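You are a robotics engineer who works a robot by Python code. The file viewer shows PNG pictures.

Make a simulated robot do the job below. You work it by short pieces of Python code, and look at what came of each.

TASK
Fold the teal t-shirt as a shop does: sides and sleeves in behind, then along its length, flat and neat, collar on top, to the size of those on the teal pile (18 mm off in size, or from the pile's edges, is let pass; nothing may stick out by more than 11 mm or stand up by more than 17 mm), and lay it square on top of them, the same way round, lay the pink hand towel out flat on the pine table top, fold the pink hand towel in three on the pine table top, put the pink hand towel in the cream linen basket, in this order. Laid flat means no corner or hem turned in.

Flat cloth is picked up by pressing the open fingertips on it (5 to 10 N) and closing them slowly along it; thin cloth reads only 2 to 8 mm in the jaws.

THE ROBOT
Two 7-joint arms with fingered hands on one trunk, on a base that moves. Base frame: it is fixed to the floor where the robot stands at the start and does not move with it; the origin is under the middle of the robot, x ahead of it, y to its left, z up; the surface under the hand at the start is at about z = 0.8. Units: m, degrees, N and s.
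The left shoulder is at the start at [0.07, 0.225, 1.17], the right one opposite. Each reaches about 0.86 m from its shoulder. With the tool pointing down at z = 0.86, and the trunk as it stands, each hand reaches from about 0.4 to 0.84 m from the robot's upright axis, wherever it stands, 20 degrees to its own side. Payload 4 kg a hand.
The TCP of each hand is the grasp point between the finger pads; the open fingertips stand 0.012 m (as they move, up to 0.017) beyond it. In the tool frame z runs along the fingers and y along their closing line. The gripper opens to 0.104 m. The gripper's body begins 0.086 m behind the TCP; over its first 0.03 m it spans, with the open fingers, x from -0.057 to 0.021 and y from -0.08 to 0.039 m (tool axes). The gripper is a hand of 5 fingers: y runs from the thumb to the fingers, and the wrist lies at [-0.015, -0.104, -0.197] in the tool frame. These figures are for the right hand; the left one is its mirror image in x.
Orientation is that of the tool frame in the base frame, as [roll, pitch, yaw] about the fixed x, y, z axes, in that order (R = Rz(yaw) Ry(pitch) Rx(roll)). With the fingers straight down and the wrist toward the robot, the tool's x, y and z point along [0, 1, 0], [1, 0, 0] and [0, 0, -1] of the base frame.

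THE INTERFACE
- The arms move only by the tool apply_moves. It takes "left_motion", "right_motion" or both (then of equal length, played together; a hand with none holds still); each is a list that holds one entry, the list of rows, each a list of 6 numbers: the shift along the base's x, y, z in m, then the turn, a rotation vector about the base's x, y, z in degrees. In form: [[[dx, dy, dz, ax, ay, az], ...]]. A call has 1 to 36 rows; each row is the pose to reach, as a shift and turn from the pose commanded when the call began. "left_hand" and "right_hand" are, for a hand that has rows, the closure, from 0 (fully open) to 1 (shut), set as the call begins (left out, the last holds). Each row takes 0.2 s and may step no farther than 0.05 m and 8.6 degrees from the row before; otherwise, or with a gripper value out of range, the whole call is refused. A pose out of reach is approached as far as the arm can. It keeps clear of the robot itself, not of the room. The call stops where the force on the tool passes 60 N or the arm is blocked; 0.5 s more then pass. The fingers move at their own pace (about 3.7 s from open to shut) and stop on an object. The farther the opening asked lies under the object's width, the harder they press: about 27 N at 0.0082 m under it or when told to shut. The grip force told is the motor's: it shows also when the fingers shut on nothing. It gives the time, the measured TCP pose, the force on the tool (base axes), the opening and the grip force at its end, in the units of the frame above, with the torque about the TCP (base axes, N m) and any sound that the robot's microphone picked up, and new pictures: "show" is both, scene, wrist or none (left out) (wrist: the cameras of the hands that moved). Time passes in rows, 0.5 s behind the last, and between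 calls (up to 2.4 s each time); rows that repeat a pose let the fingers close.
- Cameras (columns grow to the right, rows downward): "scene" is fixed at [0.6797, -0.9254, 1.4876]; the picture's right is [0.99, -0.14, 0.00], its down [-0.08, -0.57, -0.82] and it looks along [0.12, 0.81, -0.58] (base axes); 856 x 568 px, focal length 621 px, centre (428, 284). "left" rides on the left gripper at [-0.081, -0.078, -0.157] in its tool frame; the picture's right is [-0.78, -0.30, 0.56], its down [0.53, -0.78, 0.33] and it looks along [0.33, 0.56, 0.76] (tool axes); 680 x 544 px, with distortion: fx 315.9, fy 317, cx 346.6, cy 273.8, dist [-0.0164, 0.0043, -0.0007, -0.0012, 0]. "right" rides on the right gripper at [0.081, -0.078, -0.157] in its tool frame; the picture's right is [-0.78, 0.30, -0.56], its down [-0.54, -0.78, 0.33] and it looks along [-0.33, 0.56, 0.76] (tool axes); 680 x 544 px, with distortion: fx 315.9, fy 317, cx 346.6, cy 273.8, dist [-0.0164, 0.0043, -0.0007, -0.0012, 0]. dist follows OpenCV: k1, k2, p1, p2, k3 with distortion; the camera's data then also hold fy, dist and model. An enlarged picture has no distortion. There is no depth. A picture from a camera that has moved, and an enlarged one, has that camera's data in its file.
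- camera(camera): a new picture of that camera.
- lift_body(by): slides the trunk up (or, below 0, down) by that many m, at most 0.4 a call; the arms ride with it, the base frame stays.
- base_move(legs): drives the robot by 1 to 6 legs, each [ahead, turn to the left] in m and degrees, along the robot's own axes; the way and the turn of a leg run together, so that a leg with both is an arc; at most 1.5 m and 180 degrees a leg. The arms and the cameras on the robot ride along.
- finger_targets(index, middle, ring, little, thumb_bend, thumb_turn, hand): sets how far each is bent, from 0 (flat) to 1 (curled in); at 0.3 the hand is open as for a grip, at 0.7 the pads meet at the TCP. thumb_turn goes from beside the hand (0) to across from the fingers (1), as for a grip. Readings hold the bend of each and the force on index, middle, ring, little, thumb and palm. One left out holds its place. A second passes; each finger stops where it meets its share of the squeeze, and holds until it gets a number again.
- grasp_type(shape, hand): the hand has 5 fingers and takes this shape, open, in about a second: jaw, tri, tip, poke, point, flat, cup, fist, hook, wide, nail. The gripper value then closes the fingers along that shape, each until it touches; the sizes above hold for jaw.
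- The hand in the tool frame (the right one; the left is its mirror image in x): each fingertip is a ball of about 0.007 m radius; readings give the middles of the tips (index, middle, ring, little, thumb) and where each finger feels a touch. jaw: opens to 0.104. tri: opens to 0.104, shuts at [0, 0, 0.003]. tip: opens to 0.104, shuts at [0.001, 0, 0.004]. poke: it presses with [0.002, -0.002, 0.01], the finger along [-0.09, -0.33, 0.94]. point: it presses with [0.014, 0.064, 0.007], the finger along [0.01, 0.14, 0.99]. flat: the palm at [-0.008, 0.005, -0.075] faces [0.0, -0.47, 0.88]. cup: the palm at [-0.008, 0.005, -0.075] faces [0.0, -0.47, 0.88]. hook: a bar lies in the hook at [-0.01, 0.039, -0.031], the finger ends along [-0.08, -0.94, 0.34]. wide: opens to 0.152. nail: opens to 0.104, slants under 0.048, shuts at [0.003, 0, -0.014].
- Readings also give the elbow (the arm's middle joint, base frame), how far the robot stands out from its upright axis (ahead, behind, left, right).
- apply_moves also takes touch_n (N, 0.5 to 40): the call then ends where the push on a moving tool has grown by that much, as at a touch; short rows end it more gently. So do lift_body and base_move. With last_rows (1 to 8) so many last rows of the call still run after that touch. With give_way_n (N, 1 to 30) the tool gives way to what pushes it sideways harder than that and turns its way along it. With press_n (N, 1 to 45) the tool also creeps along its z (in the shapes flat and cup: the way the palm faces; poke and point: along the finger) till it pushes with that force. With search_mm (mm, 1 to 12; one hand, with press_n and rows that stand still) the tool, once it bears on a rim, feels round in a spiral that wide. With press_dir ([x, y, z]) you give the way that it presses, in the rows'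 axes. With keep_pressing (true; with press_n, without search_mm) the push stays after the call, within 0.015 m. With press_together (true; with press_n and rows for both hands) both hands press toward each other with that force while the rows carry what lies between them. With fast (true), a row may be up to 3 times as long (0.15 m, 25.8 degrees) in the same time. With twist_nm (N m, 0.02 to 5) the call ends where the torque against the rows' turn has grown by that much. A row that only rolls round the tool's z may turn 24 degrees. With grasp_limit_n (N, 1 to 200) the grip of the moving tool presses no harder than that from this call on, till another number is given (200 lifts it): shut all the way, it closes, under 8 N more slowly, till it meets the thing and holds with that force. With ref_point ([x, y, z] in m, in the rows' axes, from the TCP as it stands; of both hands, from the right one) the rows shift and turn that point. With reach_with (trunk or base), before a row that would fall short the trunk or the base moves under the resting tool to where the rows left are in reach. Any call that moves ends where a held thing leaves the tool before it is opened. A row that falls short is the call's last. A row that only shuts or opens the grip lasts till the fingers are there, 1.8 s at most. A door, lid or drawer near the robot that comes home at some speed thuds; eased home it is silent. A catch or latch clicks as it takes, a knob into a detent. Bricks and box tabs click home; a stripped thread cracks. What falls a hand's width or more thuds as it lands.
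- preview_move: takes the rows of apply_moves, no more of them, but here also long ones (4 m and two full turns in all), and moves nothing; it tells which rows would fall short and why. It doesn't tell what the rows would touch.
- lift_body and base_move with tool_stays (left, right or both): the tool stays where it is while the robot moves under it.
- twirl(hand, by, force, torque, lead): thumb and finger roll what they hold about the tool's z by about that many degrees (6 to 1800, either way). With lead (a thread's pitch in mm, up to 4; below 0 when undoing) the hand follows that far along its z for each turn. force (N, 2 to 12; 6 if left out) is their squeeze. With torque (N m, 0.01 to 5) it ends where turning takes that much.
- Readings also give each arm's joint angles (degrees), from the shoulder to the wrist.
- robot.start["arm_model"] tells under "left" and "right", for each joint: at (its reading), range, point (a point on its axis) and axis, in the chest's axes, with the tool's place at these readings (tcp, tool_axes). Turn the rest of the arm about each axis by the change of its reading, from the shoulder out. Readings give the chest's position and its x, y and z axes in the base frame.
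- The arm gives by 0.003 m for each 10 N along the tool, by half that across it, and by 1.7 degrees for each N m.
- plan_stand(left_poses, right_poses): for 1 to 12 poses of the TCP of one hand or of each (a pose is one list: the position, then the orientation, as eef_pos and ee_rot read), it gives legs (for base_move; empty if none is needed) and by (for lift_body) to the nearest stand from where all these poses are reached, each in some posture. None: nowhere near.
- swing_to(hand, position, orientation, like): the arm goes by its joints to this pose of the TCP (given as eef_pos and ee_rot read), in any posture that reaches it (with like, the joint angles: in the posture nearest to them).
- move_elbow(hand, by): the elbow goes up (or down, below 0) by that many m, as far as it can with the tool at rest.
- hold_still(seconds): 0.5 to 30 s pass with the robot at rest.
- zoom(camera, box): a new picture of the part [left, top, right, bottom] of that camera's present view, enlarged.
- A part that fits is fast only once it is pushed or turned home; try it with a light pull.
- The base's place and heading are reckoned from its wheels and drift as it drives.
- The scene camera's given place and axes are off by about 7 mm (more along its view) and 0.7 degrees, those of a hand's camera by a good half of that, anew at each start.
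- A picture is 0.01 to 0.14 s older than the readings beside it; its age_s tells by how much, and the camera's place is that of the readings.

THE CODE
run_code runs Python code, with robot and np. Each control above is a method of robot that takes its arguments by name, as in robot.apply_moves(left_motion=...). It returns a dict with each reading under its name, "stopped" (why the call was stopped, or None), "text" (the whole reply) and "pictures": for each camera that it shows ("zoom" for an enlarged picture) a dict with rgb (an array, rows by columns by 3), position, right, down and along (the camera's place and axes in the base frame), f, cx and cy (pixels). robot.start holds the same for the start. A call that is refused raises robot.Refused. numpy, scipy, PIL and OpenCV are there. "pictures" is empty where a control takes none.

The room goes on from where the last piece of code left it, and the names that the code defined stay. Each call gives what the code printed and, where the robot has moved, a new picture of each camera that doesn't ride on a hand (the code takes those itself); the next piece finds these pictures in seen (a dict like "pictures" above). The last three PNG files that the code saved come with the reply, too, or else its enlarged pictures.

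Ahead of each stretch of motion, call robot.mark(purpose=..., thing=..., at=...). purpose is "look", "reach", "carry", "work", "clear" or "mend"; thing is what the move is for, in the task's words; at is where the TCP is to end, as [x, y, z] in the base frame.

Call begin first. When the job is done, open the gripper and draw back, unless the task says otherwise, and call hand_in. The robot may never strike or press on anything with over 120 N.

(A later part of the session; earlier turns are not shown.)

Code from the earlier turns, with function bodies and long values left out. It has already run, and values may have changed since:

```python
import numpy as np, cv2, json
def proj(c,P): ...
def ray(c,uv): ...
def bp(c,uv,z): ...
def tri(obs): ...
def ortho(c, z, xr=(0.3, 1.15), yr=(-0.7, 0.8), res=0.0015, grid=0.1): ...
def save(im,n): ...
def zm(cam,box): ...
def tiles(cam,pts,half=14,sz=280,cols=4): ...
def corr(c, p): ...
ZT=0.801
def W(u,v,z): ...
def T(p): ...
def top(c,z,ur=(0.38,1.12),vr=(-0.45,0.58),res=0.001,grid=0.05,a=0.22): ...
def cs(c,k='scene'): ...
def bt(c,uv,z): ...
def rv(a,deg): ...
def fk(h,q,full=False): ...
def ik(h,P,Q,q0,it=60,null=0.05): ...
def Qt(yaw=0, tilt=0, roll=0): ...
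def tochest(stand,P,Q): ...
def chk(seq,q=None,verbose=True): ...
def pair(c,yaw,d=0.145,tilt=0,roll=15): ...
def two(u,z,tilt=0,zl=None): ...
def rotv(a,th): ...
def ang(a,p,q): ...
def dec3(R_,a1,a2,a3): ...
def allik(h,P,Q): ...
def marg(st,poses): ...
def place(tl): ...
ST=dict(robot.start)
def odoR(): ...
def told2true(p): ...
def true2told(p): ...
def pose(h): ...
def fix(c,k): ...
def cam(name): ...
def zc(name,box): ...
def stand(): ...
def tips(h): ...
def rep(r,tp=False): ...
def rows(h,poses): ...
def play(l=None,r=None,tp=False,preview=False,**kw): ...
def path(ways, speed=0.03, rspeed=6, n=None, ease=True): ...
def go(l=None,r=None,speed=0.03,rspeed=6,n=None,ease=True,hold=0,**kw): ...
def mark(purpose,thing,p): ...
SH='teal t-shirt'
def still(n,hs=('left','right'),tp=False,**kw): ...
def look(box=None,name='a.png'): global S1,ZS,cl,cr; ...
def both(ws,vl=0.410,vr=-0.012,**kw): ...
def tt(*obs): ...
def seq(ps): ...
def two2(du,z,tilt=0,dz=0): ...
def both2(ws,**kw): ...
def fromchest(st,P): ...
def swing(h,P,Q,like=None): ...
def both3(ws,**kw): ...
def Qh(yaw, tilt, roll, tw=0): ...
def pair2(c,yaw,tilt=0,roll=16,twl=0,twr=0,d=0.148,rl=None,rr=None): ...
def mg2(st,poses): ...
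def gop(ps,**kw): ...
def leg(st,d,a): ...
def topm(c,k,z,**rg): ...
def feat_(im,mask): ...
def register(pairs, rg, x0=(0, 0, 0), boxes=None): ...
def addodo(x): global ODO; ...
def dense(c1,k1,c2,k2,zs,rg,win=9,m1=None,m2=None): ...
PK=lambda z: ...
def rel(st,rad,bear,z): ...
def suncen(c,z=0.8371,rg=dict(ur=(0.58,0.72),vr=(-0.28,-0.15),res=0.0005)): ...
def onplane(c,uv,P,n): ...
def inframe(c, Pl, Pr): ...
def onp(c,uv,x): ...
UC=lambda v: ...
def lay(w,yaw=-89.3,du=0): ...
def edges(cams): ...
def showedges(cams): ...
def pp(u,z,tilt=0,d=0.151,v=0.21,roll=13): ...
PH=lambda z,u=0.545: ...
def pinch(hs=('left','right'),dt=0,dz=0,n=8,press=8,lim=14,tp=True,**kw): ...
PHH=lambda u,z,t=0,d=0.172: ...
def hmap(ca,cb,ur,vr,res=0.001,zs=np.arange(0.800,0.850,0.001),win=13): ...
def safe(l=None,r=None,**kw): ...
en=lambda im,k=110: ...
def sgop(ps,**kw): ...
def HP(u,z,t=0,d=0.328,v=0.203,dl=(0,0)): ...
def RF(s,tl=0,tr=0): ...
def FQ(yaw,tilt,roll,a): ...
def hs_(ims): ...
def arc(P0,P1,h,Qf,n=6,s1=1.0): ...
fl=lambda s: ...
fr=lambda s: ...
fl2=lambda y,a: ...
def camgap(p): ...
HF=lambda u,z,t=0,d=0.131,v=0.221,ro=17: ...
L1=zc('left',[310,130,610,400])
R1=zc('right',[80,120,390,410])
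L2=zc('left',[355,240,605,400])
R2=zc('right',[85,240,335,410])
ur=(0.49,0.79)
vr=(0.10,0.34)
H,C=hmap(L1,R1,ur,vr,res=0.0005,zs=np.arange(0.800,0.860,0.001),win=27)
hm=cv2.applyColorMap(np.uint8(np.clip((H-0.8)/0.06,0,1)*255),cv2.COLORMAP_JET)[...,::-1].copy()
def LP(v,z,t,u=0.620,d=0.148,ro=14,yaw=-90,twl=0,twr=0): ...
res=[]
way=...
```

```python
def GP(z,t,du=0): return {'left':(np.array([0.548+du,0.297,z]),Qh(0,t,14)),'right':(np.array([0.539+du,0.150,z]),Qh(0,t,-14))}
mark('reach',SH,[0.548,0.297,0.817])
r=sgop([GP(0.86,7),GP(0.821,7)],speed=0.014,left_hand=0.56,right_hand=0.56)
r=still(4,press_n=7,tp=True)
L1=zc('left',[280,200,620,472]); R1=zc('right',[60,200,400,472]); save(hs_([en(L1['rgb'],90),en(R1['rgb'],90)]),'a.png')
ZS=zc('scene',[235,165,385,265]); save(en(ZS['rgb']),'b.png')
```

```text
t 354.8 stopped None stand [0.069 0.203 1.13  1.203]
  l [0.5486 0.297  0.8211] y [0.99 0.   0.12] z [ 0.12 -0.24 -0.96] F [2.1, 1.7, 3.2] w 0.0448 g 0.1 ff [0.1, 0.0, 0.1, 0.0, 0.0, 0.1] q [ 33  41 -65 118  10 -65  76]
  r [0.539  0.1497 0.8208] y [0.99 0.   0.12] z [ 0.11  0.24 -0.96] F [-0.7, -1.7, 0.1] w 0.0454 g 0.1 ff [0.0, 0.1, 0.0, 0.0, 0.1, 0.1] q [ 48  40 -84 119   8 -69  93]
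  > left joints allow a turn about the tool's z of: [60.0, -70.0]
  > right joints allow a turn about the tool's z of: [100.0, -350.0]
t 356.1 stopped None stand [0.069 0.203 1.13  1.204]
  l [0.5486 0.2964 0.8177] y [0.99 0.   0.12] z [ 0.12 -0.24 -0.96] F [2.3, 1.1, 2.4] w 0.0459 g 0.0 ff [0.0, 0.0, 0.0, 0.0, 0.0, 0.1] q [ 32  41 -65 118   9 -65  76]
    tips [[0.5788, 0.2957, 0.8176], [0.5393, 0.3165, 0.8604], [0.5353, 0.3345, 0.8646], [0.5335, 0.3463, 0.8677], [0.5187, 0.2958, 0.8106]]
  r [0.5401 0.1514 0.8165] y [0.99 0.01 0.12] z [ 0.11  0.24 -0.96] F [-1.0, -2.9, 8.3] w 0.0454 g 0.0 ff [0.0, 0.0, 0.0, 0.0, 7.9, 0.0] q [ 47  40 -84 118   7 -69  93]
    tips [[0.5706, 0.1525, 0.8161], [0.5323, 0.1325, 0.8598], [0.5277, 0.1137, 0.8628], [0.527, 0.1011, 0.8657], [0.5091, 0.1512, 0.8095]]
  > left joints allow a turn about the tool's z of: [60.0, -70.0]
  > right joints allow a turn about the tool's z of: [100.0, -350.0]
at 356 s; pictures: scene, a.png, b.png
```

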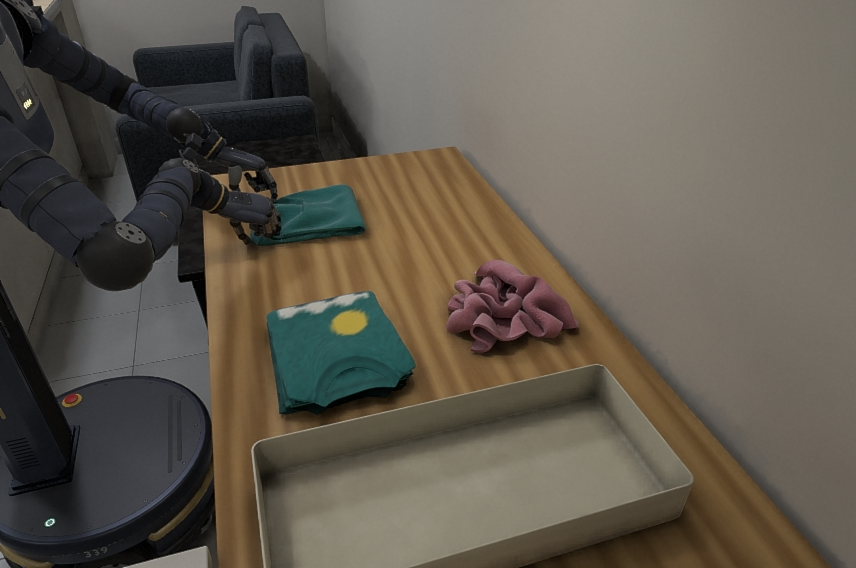

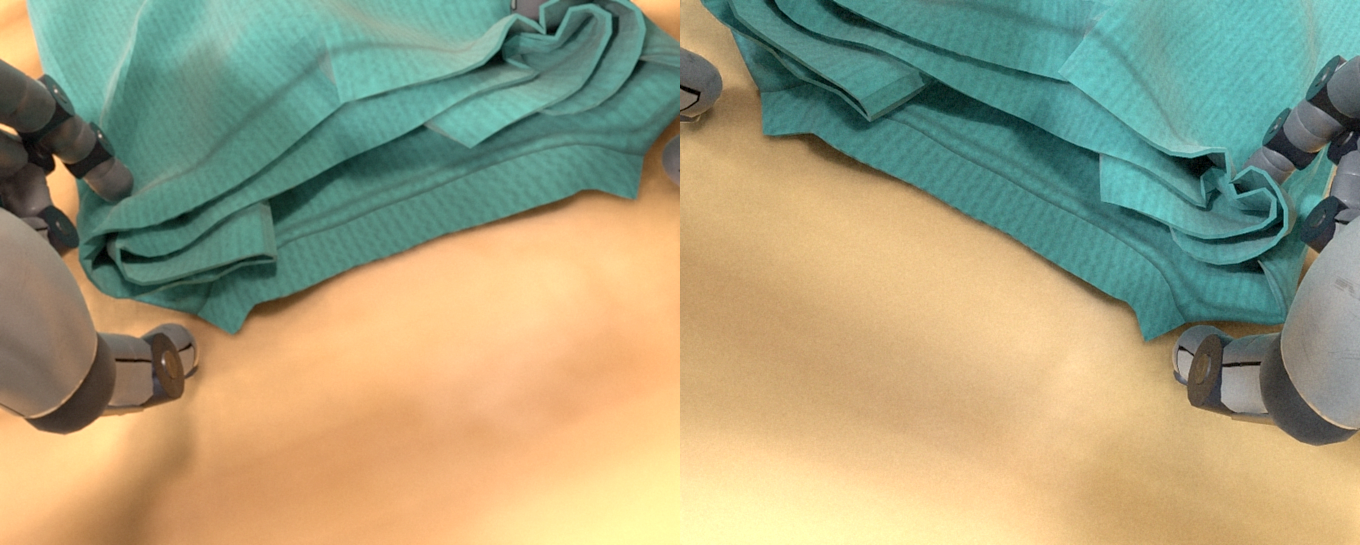

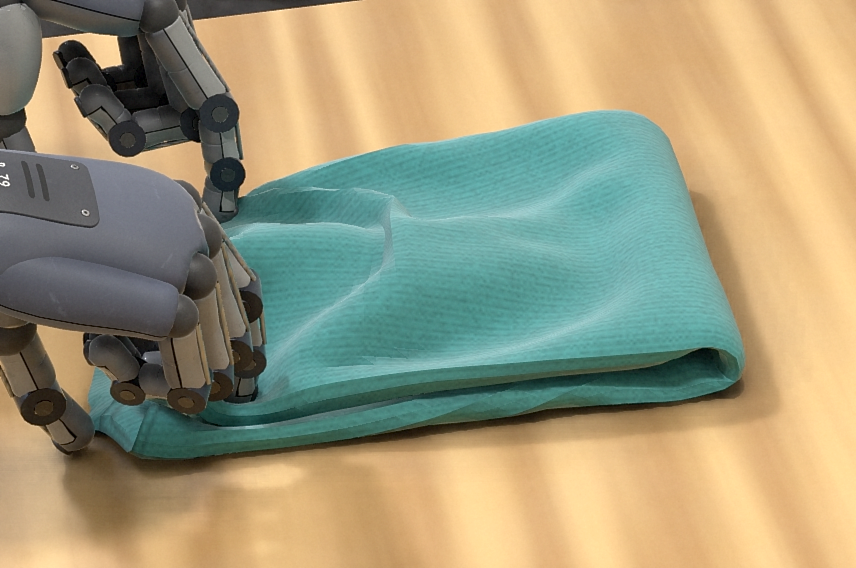

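```python
def tiltposes(dt,n):
    o={}
    for h in ('left','right'):
        P,Q=pose(h); d_=dt[h] if isinstance(dt,dict) else dt
        ax=np.cross(Q[:,1],[0,0,1.]); ax/=np.linalg.norm(ax)
        o[h]=[(P,rv(ax,d_*s)@Q) for s in n]
    return o
o=tiltposes({'left':-0.7,'right':-1.6},[1,1,1,1])
r=play(o['left'],o['right'],press_n=7,tp=True)
o=tiltposes(4,[0,0.1,0.25,0.45,0.7,1,1,1,1])
r=play(o['left'],o['right'],press_n=7,left_hand=1,right_hand=1,grasp_limit_n=18,tp=True)
L1=zc('left',[280,200,620,472]); R1=zc('right',[60,200,400,472]); save(hs_([en(L1['rgb'],90),en(R1['rgb'],90)]),'a.png')
ZS=zc('scene',[235,165,385,265]); save(en(ZS['rgb']),'b.png')
```

```text
t 357.3 stopped None stand [0.069 0.203 1.13  1.204]
  l [0.5488 0.2959 0.8158] y [ 0.99 -0.    0.12] z [ 0.11 -0.24 -0.96] F [2.2, 2.9, 5.2] w 0.0456 g 0.2 ff [0.0, 0.0, 0.1, 0.1, 2.9, 0.1] q [ 32  40 -65 117   9 -65  76]
    tips [[0.579, 0.2951, 0.8156], [0.5397, 0.3159, 0.8586], [0.5357, 0.3339, 0.8628], [0.534, 0.3457, 0.8659], [0.5191, 0.2947, 0.8095]]
  r [0.5403 0.1518 0.8155] y [ 0.99 -0.    0.1 ] z [ 0.1   0.24 -0.97] F [-1.0, -1.7, 5.7] w 0.0454 g 0.0 ff [0.0, 0.1, 0.0, 0.0, 3.5, 0.0] q [ 47  39 -84 118   9 -69  93]
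    tips [[0.5707, 0.1525, 0.8146], [0.533, 0.1331, 0.859], [0.5282, 0.1144, 0.8622], [0.5274, 0.1018, 0.8651], [0.511, 0.1547, 0.8091]]
  > left joints allow a turn about the tool's z of: [60.0, -70.0]
  > right joints allow a turn about the tool's z of: [100.0, -350.0]
t 361.9 stopped None stand [0.069 0.203 1.13  1.203]
  l [0.5496 0.295  0.8149] y [ 0.98 -0.    0.18] z [ 0.18 -0.24 -0.95] F [3.4, 2.1, 7.6] w 0.0081 g 18.0 ff [0.0, 0.0, 0.1, 0.0, 0.1, 0.0] q [ 30  41 -65 118   3 -63  78]
    tips [[0.5675, 0.2937, 0.8148], [0.5379, 0.3171, 0.8689], [0.5346, 0.3359, 0.8695], [0.5331, 0.3481, 0.8709], [0.5524, 0.2935, 0.8137]]
  r [0.5405 0.1532 0.8133] y [0.98 0.   0.18] z [ 0.17  0.25 -0.95] F [-0.5, -0.1, 6.7] w 0.014 g 18.0 ff [0.1, 0.0, 0.0, 0.1, 0.0, 0.1] q [ 45  39 -84 118   1 -68  95]
    tips [[0.5628, 0.1545, 0.8139], [0.5287, 0.1305, 0.8657], [0.527, 0.1132, 0.8684], [0.5252, 0.0993, 0.8705], [0.5453, 0.1539, 0.8141]]
  > left joints allow a turn about the tool's z of: [340.0, -80.0]
  > right joints allow a turn about the tool's z of: [100.0, -350.0]
at 362 s; pictures: scene, a.png, b.png
```

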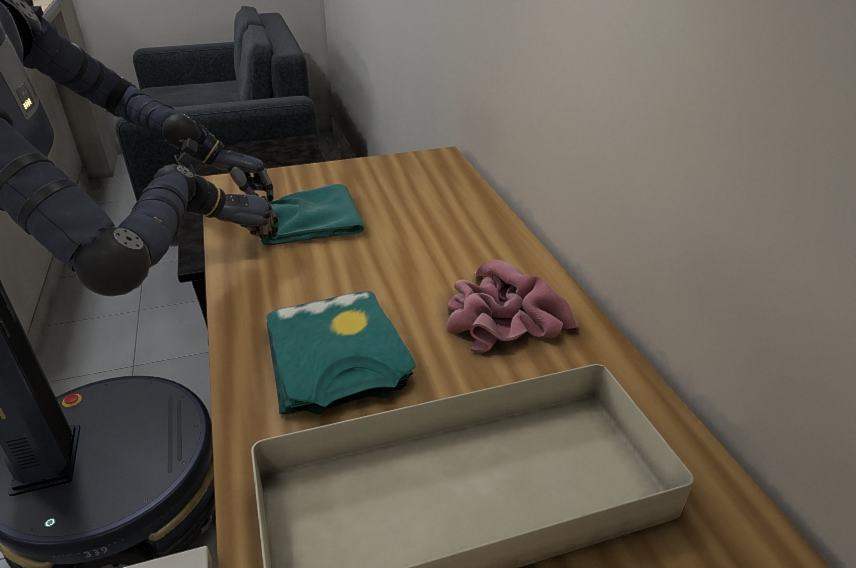

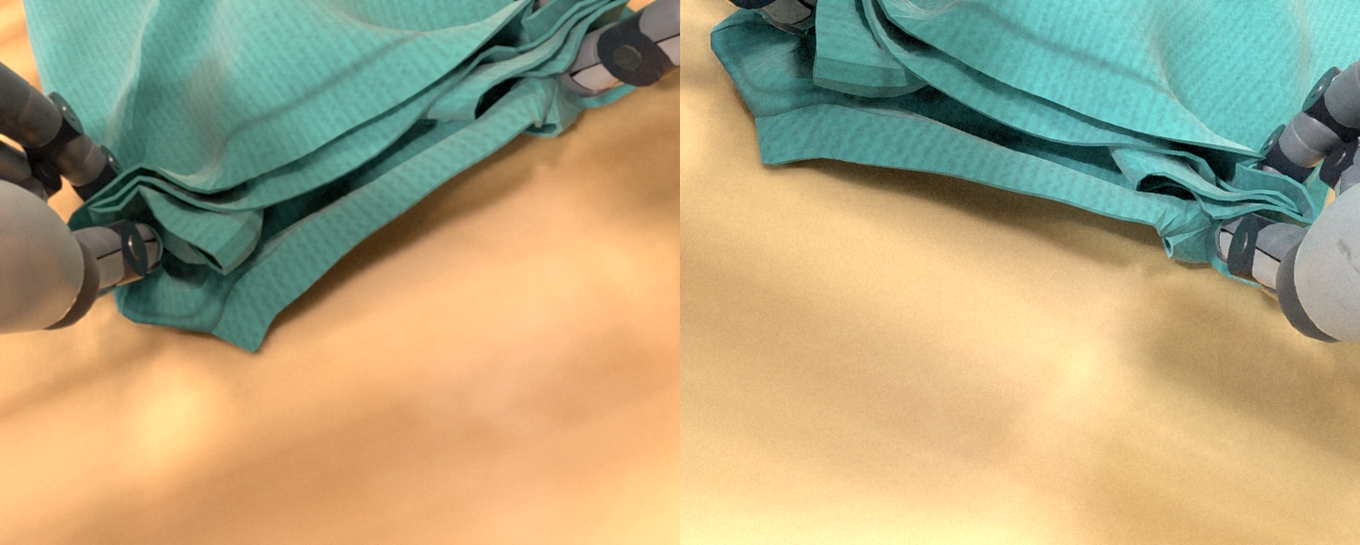

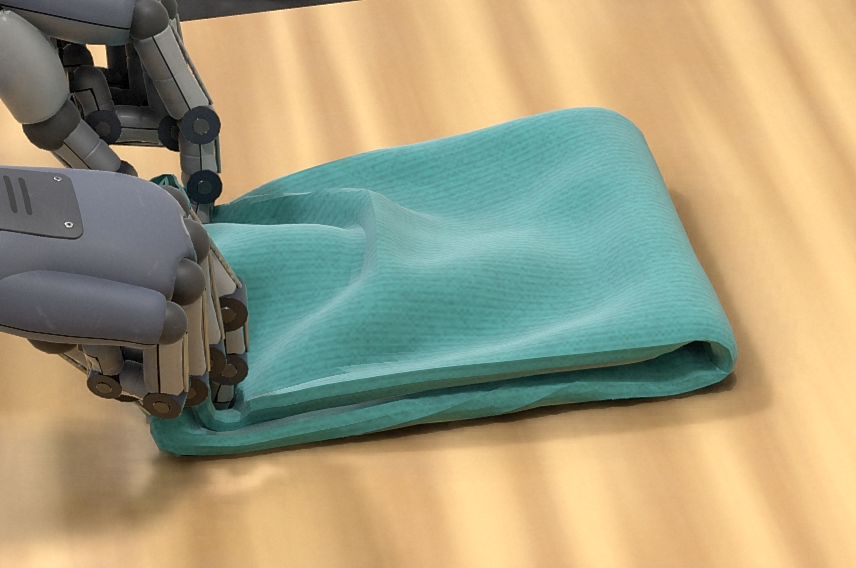

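```python
PL0,QL=pose('left'); PR0,QR=pose('right')
mark('carry',SH,[0.694,-0.335,0.865])
r=safe([(PL0+[0.002,0,0.02],QL),(PL0+[0.008,0,0.05],QL)],[(PR0+[0.002,0,0.02],QR),(PR0+[0.008,0,0.05],QR)],speed=0.012)
L1=zc('left',[280,200,620,472]); R1=zc('right',[60,200,400,472]); save(hs_([en(L1['rgb'],90),en(R1['rgb'],90)]),'a.png')
ZS=zc('scene',[215,150,385,263]); save(en(ZS['rgb']),'b.png')
```

```text
t 363.8 stopped None stand [0.069 0.203 1.13  1.203]
  l [0.5573 0.2951 0.8606] y [ 0.98 -0.    0.18] z [ 0.17 -0.24 -0.96] F [0.4, 0.3, -1.5] w 0.0078 g 17.4 ff [0.0, 0.0, 0.0, 0.1, 0.0, 0.1] q [ 34  41 -62 122  10 -69  75]
  r [0.5487 0.1533 0.8586] y [0.99 0.   0.17] z [ 0.16  0.24 -0.96] F [-1.1, -0.1, -0.5] w 0.0126 g 18.6 ff [0.1, 0.0, 0.0, 0.0, 0.0, 0.0] q [ 49  40 -81 123   9 -73  91]
  > left joints allow a turn about the tool's z of: [60.0, -60.0]
  > right joints allow a turn about the tool's z of: [90.0, -350.0]
at 364 s; pictures: scene, a.png, b.png
```

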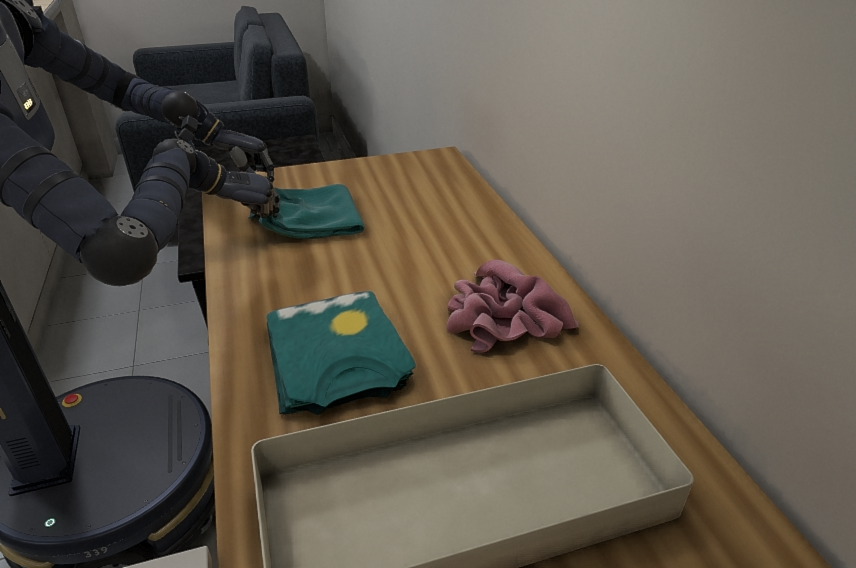

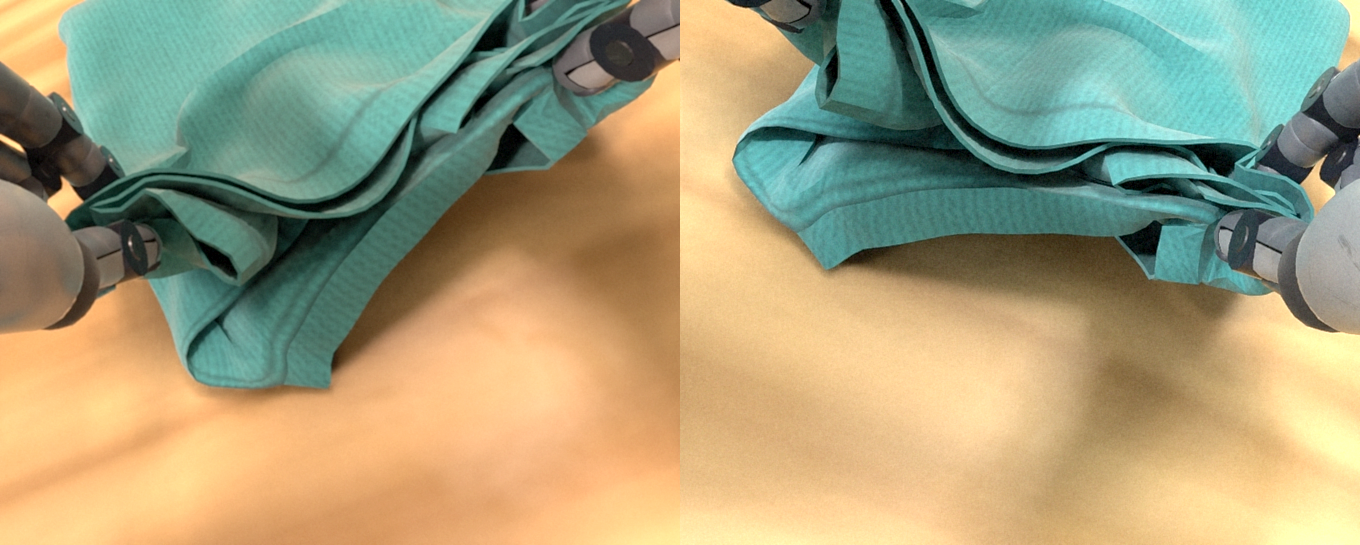

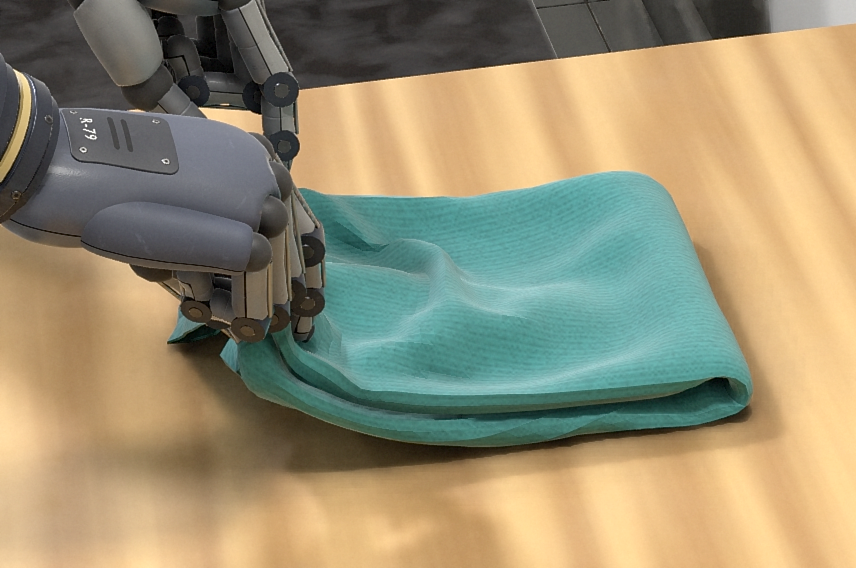

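```python
mark('mend',SH,[0.553,0.298,0.817])
r=safe([(PL0+[0.004,0,0.012],QL)],[(PR0+[0.002,0,0.006],QR)],speed=0.016)
Q2=Qh(0,6,14)
r=safe([(PL0+[0.004,0.001,0.02],QL),(np.array([0.553,0.298,0.852]),Q2)],None,n=8,ease=False,left_hand=0.56,tp=True)
L1=zc('left',[280,200,620,472]); R1=zc('right',[60,200,400,472]); save(hs_([en(L1['rgb'],90),en(R1['rgb'],90)]),'a.png')
save(hs_([en(top(c,0.807,ur=(0.49,0.63),vr=(0.20,0.35),res=0.0003,grid=0.01),90) for c in (L1,R1)]),'b.png')
```

```text
t 365.3 stopped None stand [0.069 0.203 1.13  1.203]
  l [0.5534 0.2953 0.8271] y [ 0.98 -0.    0.18] z [ 0.18 -0.24 -0.95] F [2.3, -0.9, 3.2] w 0.0078 g 17.9 ff [0.1, 0.0, 0.0, 0.0, 0.1, 0.0] q [ 31  41 -64 119   5 -64  77]
  r [0.5422 0.1526 0.8199] y [ 0.98 -0.    0.18] z [ 0.17  0.25 -0.95] F [-0.6, -0.8, 1.5] w 0.0126 g 18.2 ff [0.0, 0.0, 0.0, 0.0, 0.0, 0.1] q [ 45  40 -84 119   2 -69  94]
  > left joints allow a turn about the tool's z of: [60.0, -70.0]
  > right joints allow a turn about the tool's z of: [100.0, -350.0]
t 367.4 stopped None stand [0.069 0.203 1.13  1.203]
  l [0.5531 0.2972 0.8516] y [0.99 0.   0.11] z [ 0.1  -0.24 -0.96] F [1.1, -0.3, 0.0] w 0.0456 g 0.1 ff [0.0, 0.0, 0.0, 0.1, 0.0, 0.0] q [ 35  41 -62 121  15 -70  74]
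    tips [[0.5829, 0.2956, 0.8514], [0.5445, 0.3161, 0.8956], [0.5405, 0.3349, 0.8974], [0.5393, 0.3479, 0.9017], [0.5224, 0.2965, 0.8453]]
  r [0.5423 0.1528 0.8197] y [ 0.98 -0.    0.18] z [ 0.17  0.25 -0.95] F [-0.7, -0.8, 1.5] w 0.0126 g 18.0 ff [0.1, 0.1, 0.1, 0.0, 0.1, 0.0] q [ 45  40 -84 119   2 -69  94]
    tips [[0.5649, 0.1544, 0.8208], [0.5305, 0.1299, 0.8721], [0.5288, 0.1126, 0.8747], [0.527, 0.0987, 0.8769], [0.5472, 0.1538, 0.8198]]
  > left joints allow a turn about the tool's z of: [50.0, -60.0]
at 367 s; pictures: scene, a.png, b.png
```

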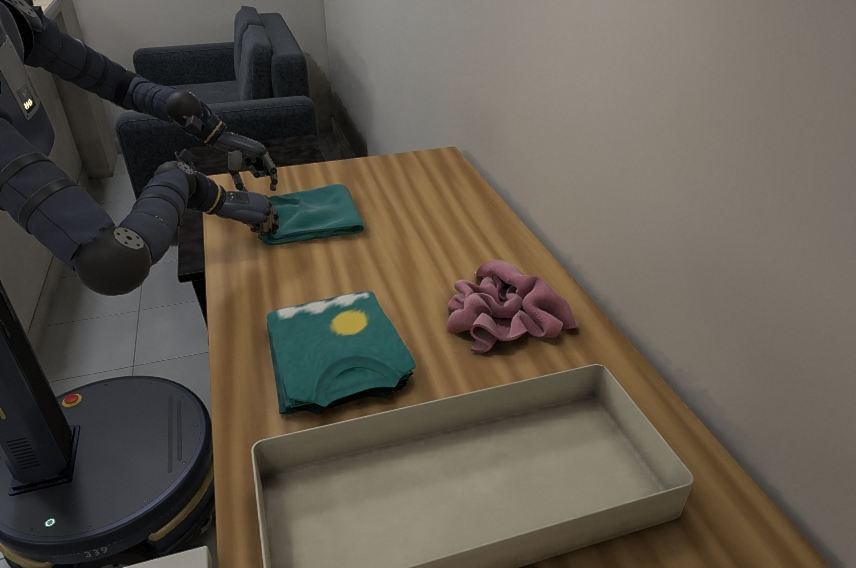

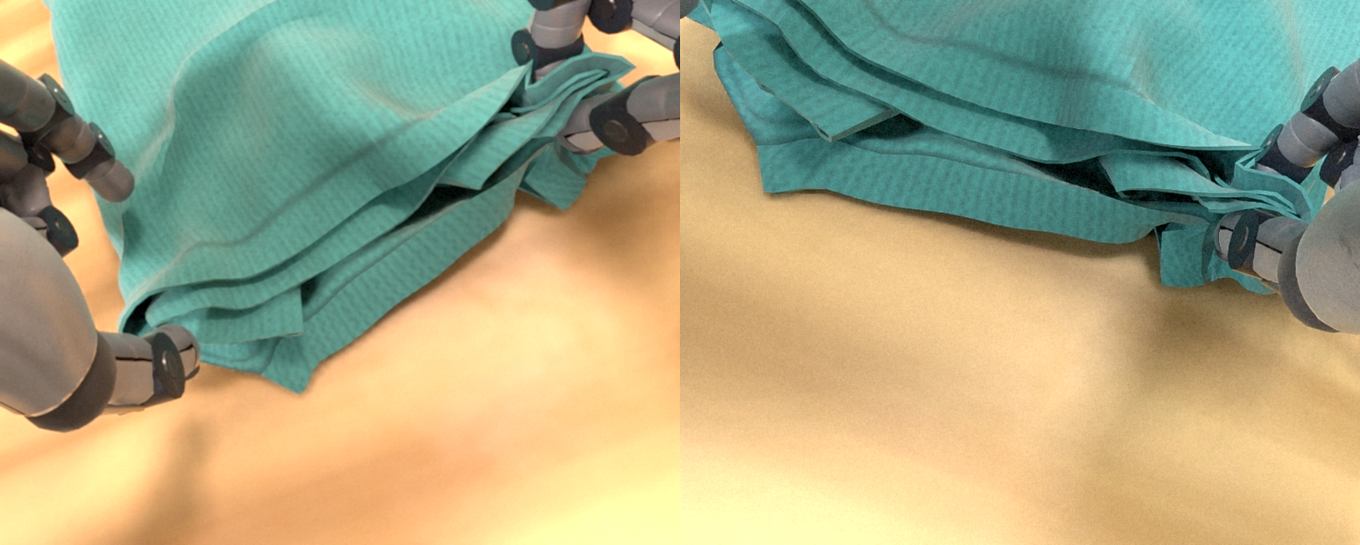

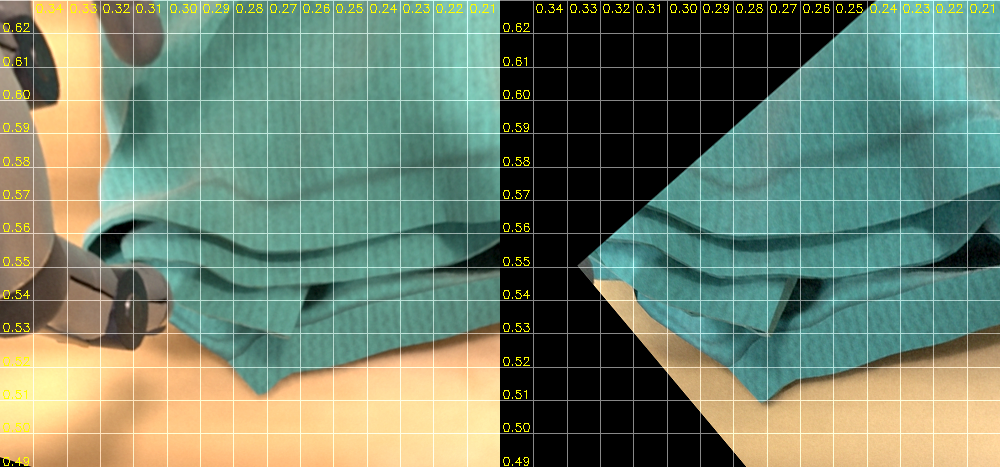

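```python
Q2=Qh(0,5,17.5); P2=np.array([0.560,0.291,0.819])
print(camgap({'left':(P2,Q2),'right':pose('right')}))
r=safe([(P2+[0,0,0.018],Q2),(P2,Q2)],None,speed=0.012)
r=still(4,hs=('left',),press_n=9,tp=True)
L1=zc('left',[280,200,620,472]); R1=zc('right',[20,180,360,452]); save(hs_([en(L1['rgb'],90),en(R1['rgb'],90)]),'a.png')
```

```text
0.07619177420404818
t 368.6 stopped None stand [0.069 0.203 1.13  1.203]
  l [0.5601 0.2916 0.8196] y [ 1.   -0.    0.09] z [ 0.08 -0.3  -0.95] F [2.5, 1.1, 4.1] w 0.0459 g 0.1 ff [0.1, 0.0, 0.0, 0.1, 0.1, 0.0] q [ 32  40 -62 115  14 -62  74]
  r [0.5422 0.1527 0.8196] y [ 0.98 -0.    0.18] z [ 0.17  0.25 -0.95] F [-0.6, -0.8, 1.6] w 0.0126 g 18.2 ff [0.0, 0.1, 0.1, 0.0, 0.0, 0.0] q [ 45  40 -84 119   2 -69  94]
  > left joints allow a turn about the tool's z of: [50.0, -70.0]
t 369.6 stopped None stand [0.069 0.203 1.13  1.203]
  l [0.5602 0.2906 0.8169] y [1.   0.   0.09] z [ 0.08 -0.3  -0.95] F [2.0, 2.7, 7.3] w 0.0462 g 0.0 ff [0.0, 0.0, 0.1, 0.0, 0.0, 0.0] q [ 32  40 -62 115  14 -61  74]
    tips [[0.59, 0.2887, 0.8162], [0.5526, 0.3122, 0.8598], [0.5487, 0.3311, 0.8605], [0.5477, 0.3443, 0.8641], [0.5294, 0.2897, 0.8112]]
  r [0.542  0.1527 0.8197] y [ 0.98 -0.    0.18] z [ 0.17  0.25 -0.95] F [-0.5, -0.9, 1.4] w 0.0126 g 17.9 ff [0.0, 0.0, 0.0, 0.0, 0.1, 0.0] q [ 45  40 -84 119   2 -69  94]
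    tips [[0.5647, 0.1543, 0.8208], [0.5302, 0.1298, 0.872], [0.5285, 0.1126, 0.8747], [0.5267, 0.0986, 0.8768], [0.547, 0.1537, 0.8198]]
  > left joints allow a turn about the tool's z of: [50.0, -70.0]
at 370 s; pictures: scene, a.png
```

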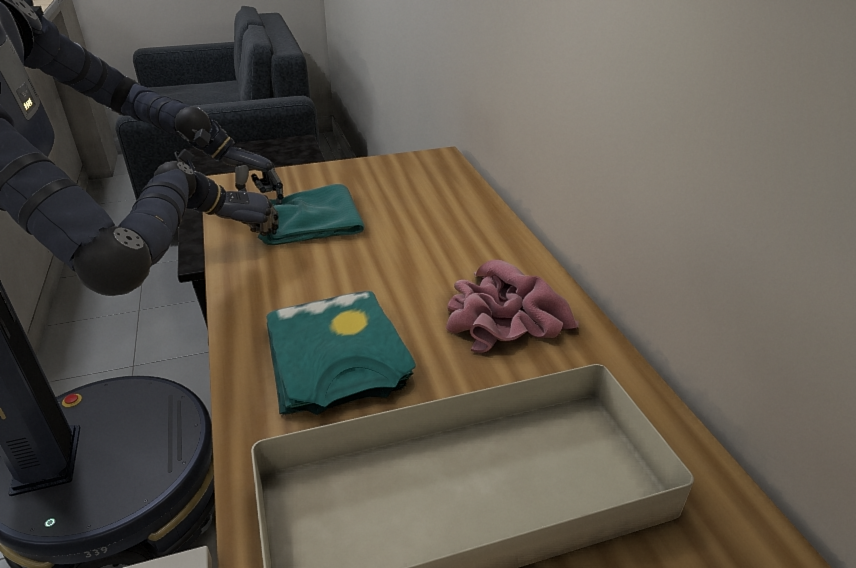

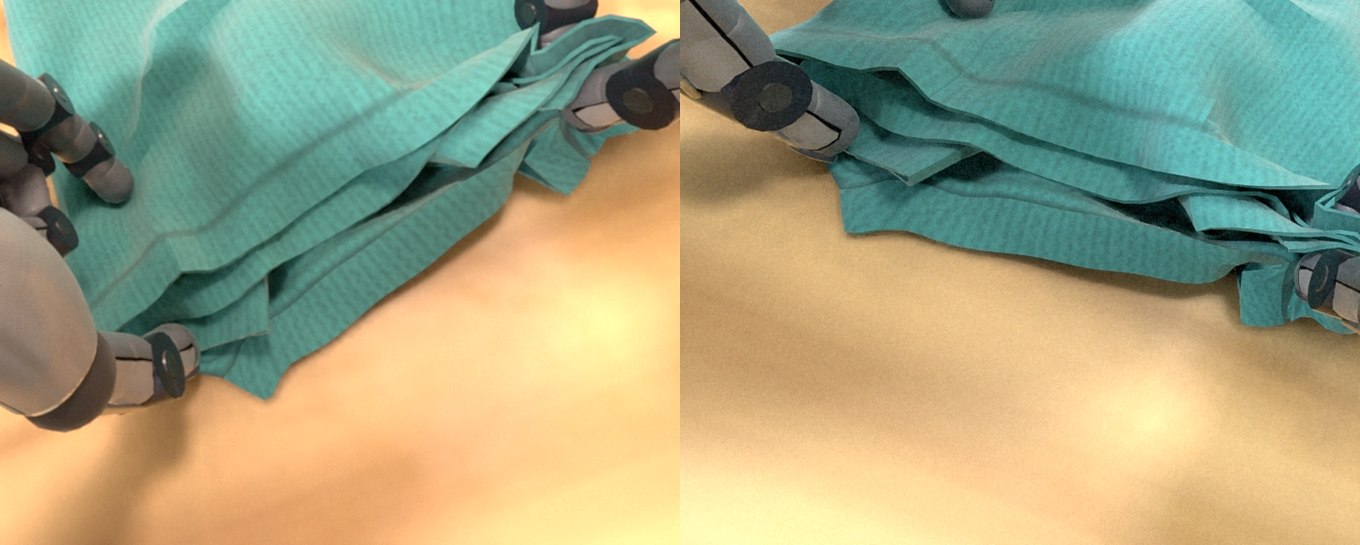

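```python
o=tiltposes(7,[0.08,0.16,0.27,0.4,0.55,0.72,0.88,1,1,1])
r=play(o['left'],None,press_n=9,left_hand=1,grasp_limit_n=18,tp=True)
L0=zc('left',[280,200,620,472])
PL0,QL=pose('left'); PR0,QR=pose('right')
mark('carry',SH,[0.694,-0.335,0.865])
r=safe([(PL0+[0.002,0,0.02],QL),(np.array([PL0[0]+0.008,PL0[1],0.865]),QL)],[(PR0+[0.002,0,0.015],QR),(np.array([PR0[0]+0.008,PR0[1],0.865]),QR)],speed=0.012,tp=True)
L1=zc('left',[280,200,620,472]); R1=zc('right',[60,200,400,472]); save(hs_([en(L1['rgb'],90),en(R1['rgb'],90)]),'a.png')
ZS=zc('scene',[215,150,385,263]); save(hs_([en(L0['rgb'],90),en(ZS['rgb'])]),'b.png')
```

```text
t 372.8 stopped None stand [0.069 0.203 1.13  1.203]
  l [0.5624 0.2891 0.815 ] y [ 0.98 -0.    0.21] z [ 0.2  -0.3  -0.93] F [-0.1, -0.2, 8.2] w 0.0129 g 17.9 ff [0.0, 0.0, 0.0, 0.0, 0.1, 0.1] q [ 28  40 -62 116   2 -57  77]
    tips [[0.5753, 0.288, 0.8152], [0.5493, 0.313, 0.8611], [0.5445, 0.331, 0.8625], [0.5451, 0.3434, 0.8643], [0.5554, 0.2887, 0.8122]]
  r [0.5418 0.1526 0.8198] y [ 0.98 -0.    0.18] z [ 0.17  0.25 -0.95] F [-0.9, -0.4, 1.7] w 0.0126 g 18.1 ff [0.0, 0.0, 0.0, 0.1, 0.1, 0.2] q [ 45  40 -84 119   2 -69  94]
    tips [[0.5645, 0.1543, 0.8209], [0.53, 0.1298, 0.8721], [0.5283, 0.1125, 0.8748], [0.5264, 0.0986, 0.8769], [0.5468, 0.1536, 0.8199]]
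  > left joints allow a turn about the tool's z of: [340.0, -80.0]
t 374.7 stopped None stand [0.069 0.203 1.13  1.204]
  l [0.5699 0.2889 0.8616] y [ 0.98 -0.    0.21] z [ 0.2  -0.3  -0.93] F [1.2, 0.1, -0.7] w 0.0109 g 18.0 ff [0.0, 0.0, 0.0, 0.1, 0.0, 0.0] q [ 32  40 -60 120   9 -63  74]
    tips [[0.5815, 0.282, 0.8616], [0.557, 0.3136, 0.9138], [0.5545, 0.3324, 0.9141], [0.5531, 0.3456, 0.9159], [0.5622, 0.2872, 0.8587]]
  r [0.5507 0.1526 0.8642] y [ 0.98 -0.    0.18] z [ 0.17  0.25 -0.95] F [-0.6, -1.3, -1.1] w 0.0126 g 17.8 ff [0.0, 0.1, 0.1, 0.1, 0.0, 0.1] q [ 50  40 -81 123   9 -73  92]
    tips [[0.5734, 0.1542, 0.8653], [0.5389, 0.1298, 0.9166], [0.5372, 0.1126, 0.9193], [0.5354, 0.0987, 0.9215], [0.5557, 0.1536, 0.8643]]
  > left joints allow a turn about the tool's z of: [60.0, -100.0]
  > right joints allow a turn about the tool's z of: [90.0, -350.0]
at 375 s; pictures: scene, a.png, b.png
```

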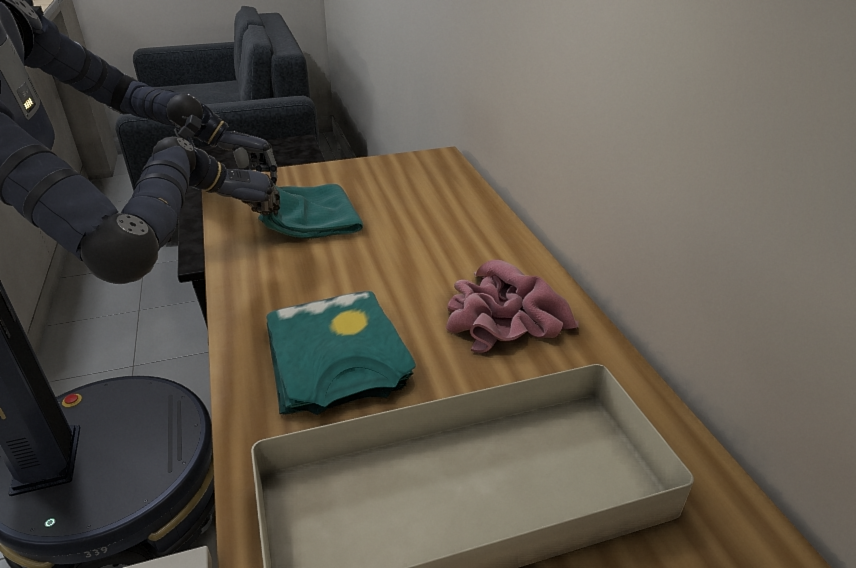

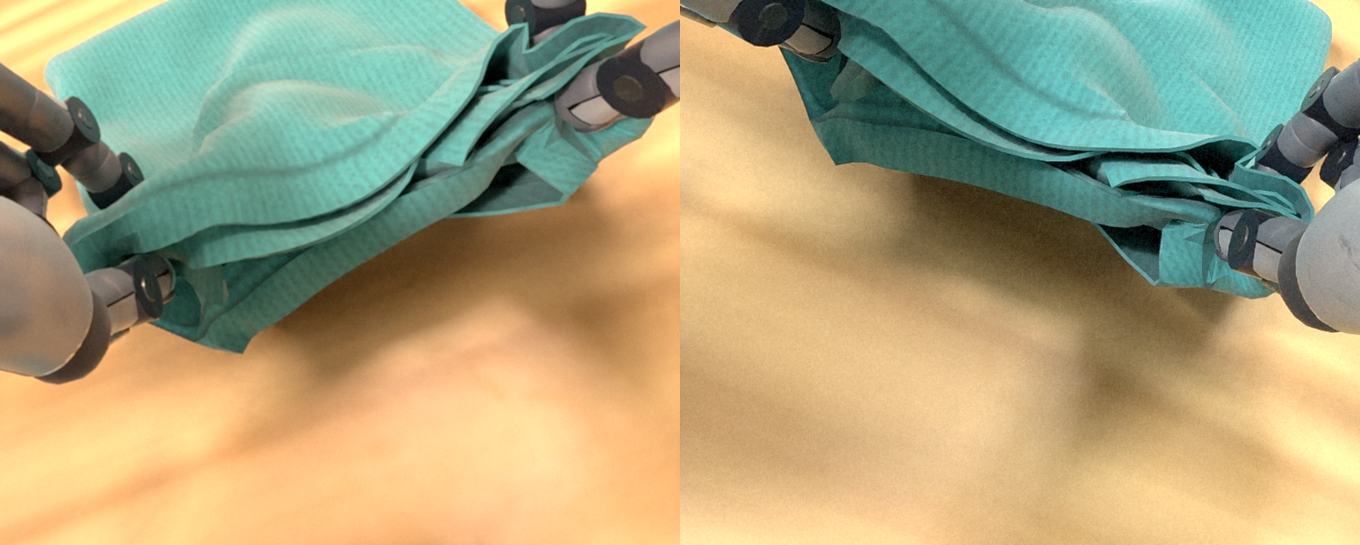

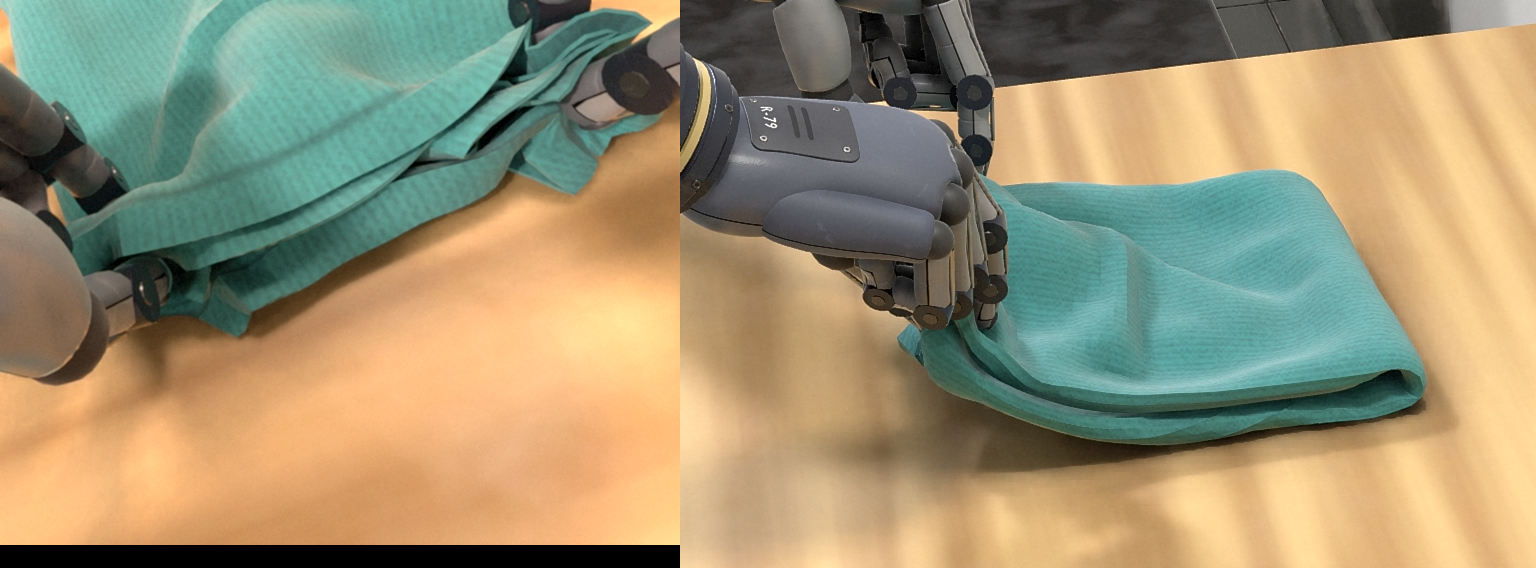

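```python
tt((L1,(243,351)),(R1,(835-680,164))); tt((L1,(563,199)),(R1,(1157-680,287)))
print(np.round(ST['left_fingertips'],4)[[0,4]],np.round(ST['right_fingertips'],4)[[0,4]])
gl=tips('left')[[0,4]].mean(0); gr=tips('right')[[0,4]].mean(0); print(gl,gr)
save(hs_([en(top(c,0.825,ur=(0.50,0.80),vr=(0.08,0.36),res=0.0006,grid=0.02),90) for c in (cam('left'),cam('right'),ZS)]),'a.png')
```

```text
[0.5431 0.2726 0.8324] [[0.9, 2.8], [1.9, -2.4]]
[0.5434 0.1709 0.8429] [[1.7, 3.4], [1.7, -3.0]]
[[-0.0058  0.0114  0.0044]
 [-0.0013 -0.0081  0.0017]] [[0.0009 0.0225 0.0032]
 [0.0008 0.0049 0.001 ]]
[0.57183596 0.28458707 0.86013911] [0.5645569  0.15390496 0.86480114]
at 378 s; pictures: a.png
```

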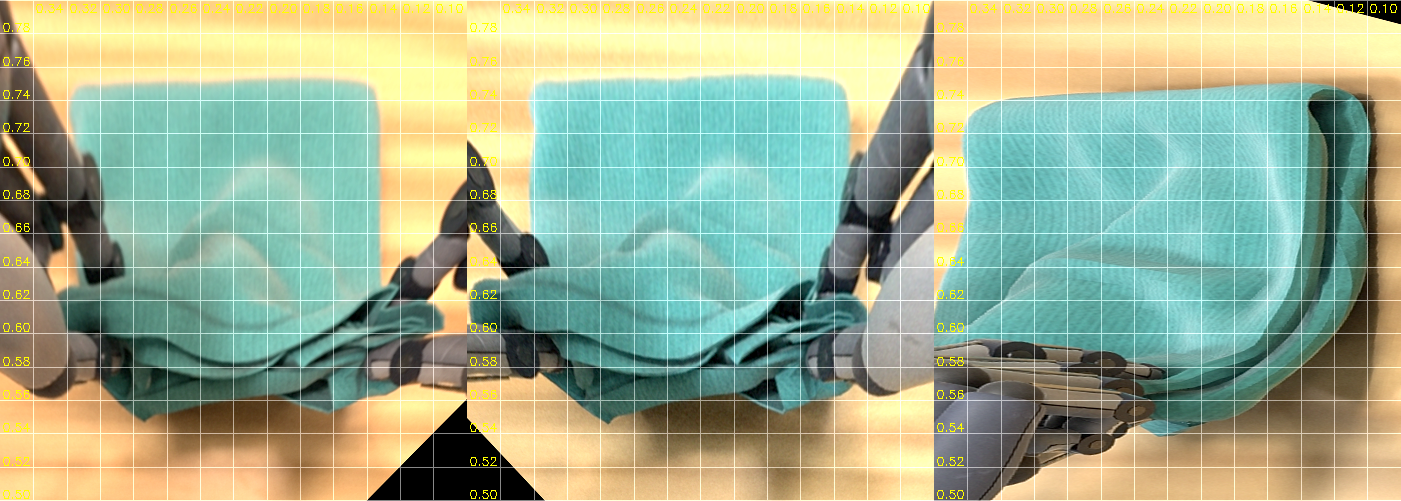

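```python
OFF={h:np.array(ST[h+'_fingertips'])[[0,4]].mean(0) for h in('left','right')}
def GQ(c,yaw,t,d=0.135,dz=0.0,dl=0.0,twr=0,twl=0):
    # c: mid point of the two pinch points; dz: left lower by this; dl: left ahead (tool +y) by this
    x=rv([0,0,1],yaw)@np.array([0,1,0.]); y=rv([0,0,1],yaw)@np.array([1,0,0.]); o={}
    for h,s,ro,tw in (('left',1,17.5,twl),('right',-1,-14,twr)):
        Q=Qh(yaw,t,ro,tw); G=np.array(c)+s*(x*d/2+y*dl/2-np.array([0,0,dz/2]))
        o[h]=(G-Q@OFF[h],Q)
    return o
print(camgap(GQ([0.6,0.2,1],0,0)))
r=sgop([GQ([0.60,0.222,0.925],0,6,d=0.133,dz=0.008,dl=0.008),GQ([0.65,0.228,0.985],0,2,dz=0.013,dl=0.004),GQ([0.69,0.235,1.04],0,-2,dz=0.016),GQ([0.69,0.25,1.095],0,-6,dz=0.016)],speed=0.022,tp=True)
look(box=[230,40,450,260])
```

```text
0.07104607517341101
t 381.5 stopped None stand [0.069 0.203 1.13  1.203]
  l [0.6884 0.3218 1.0885] y [ 0.99  0.   -0.1 ] z [-0.1  -0.3  -0.95] F [-0.9, 0.9, 0.4] w 0.0109 g 18.3 ff [0.1, 0.1, 0.1, 0.0, 0.1, 0.0] q [ 72  30 -48  91  58 -90  52]
    tips [[0.6984, 0.3158, 1.0852], [0.6921, 0.3464, 1.1422], [0.6897, 0.3652, 1.1433], [0.6888, 0.3783, 1.1455], [0.6806, 0.3212, 1.0876]]
  r [0.6765 0.1817 1.1064] y [ 0.99  0.   -0.1 ] z [-0.1   0.24 -0.96] F [-1.6, -0.5, -1.3] w 0.012 g 17.8 ff [0.1, 0.0, 0.1, 0.0, 0.0, 0.0] q [ 84  23 -63  90  61 -89  65]
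    tips [[0.6967, 0.1831, 1.1021], [0.6798, 0.159, 1.16], [0.679, 0.1417, 1.1631], [0.6779, 0.1278, 1.1657], [0.6801, 0.1827, 1.1055]]
  > left joints allow a turn about the tool's z of: [120.0, -110.0]
  > right joints allow a turn about the tool's z of: [100.0, -130.0]
at 382 s; pictures: scene, a.png, b.png
```

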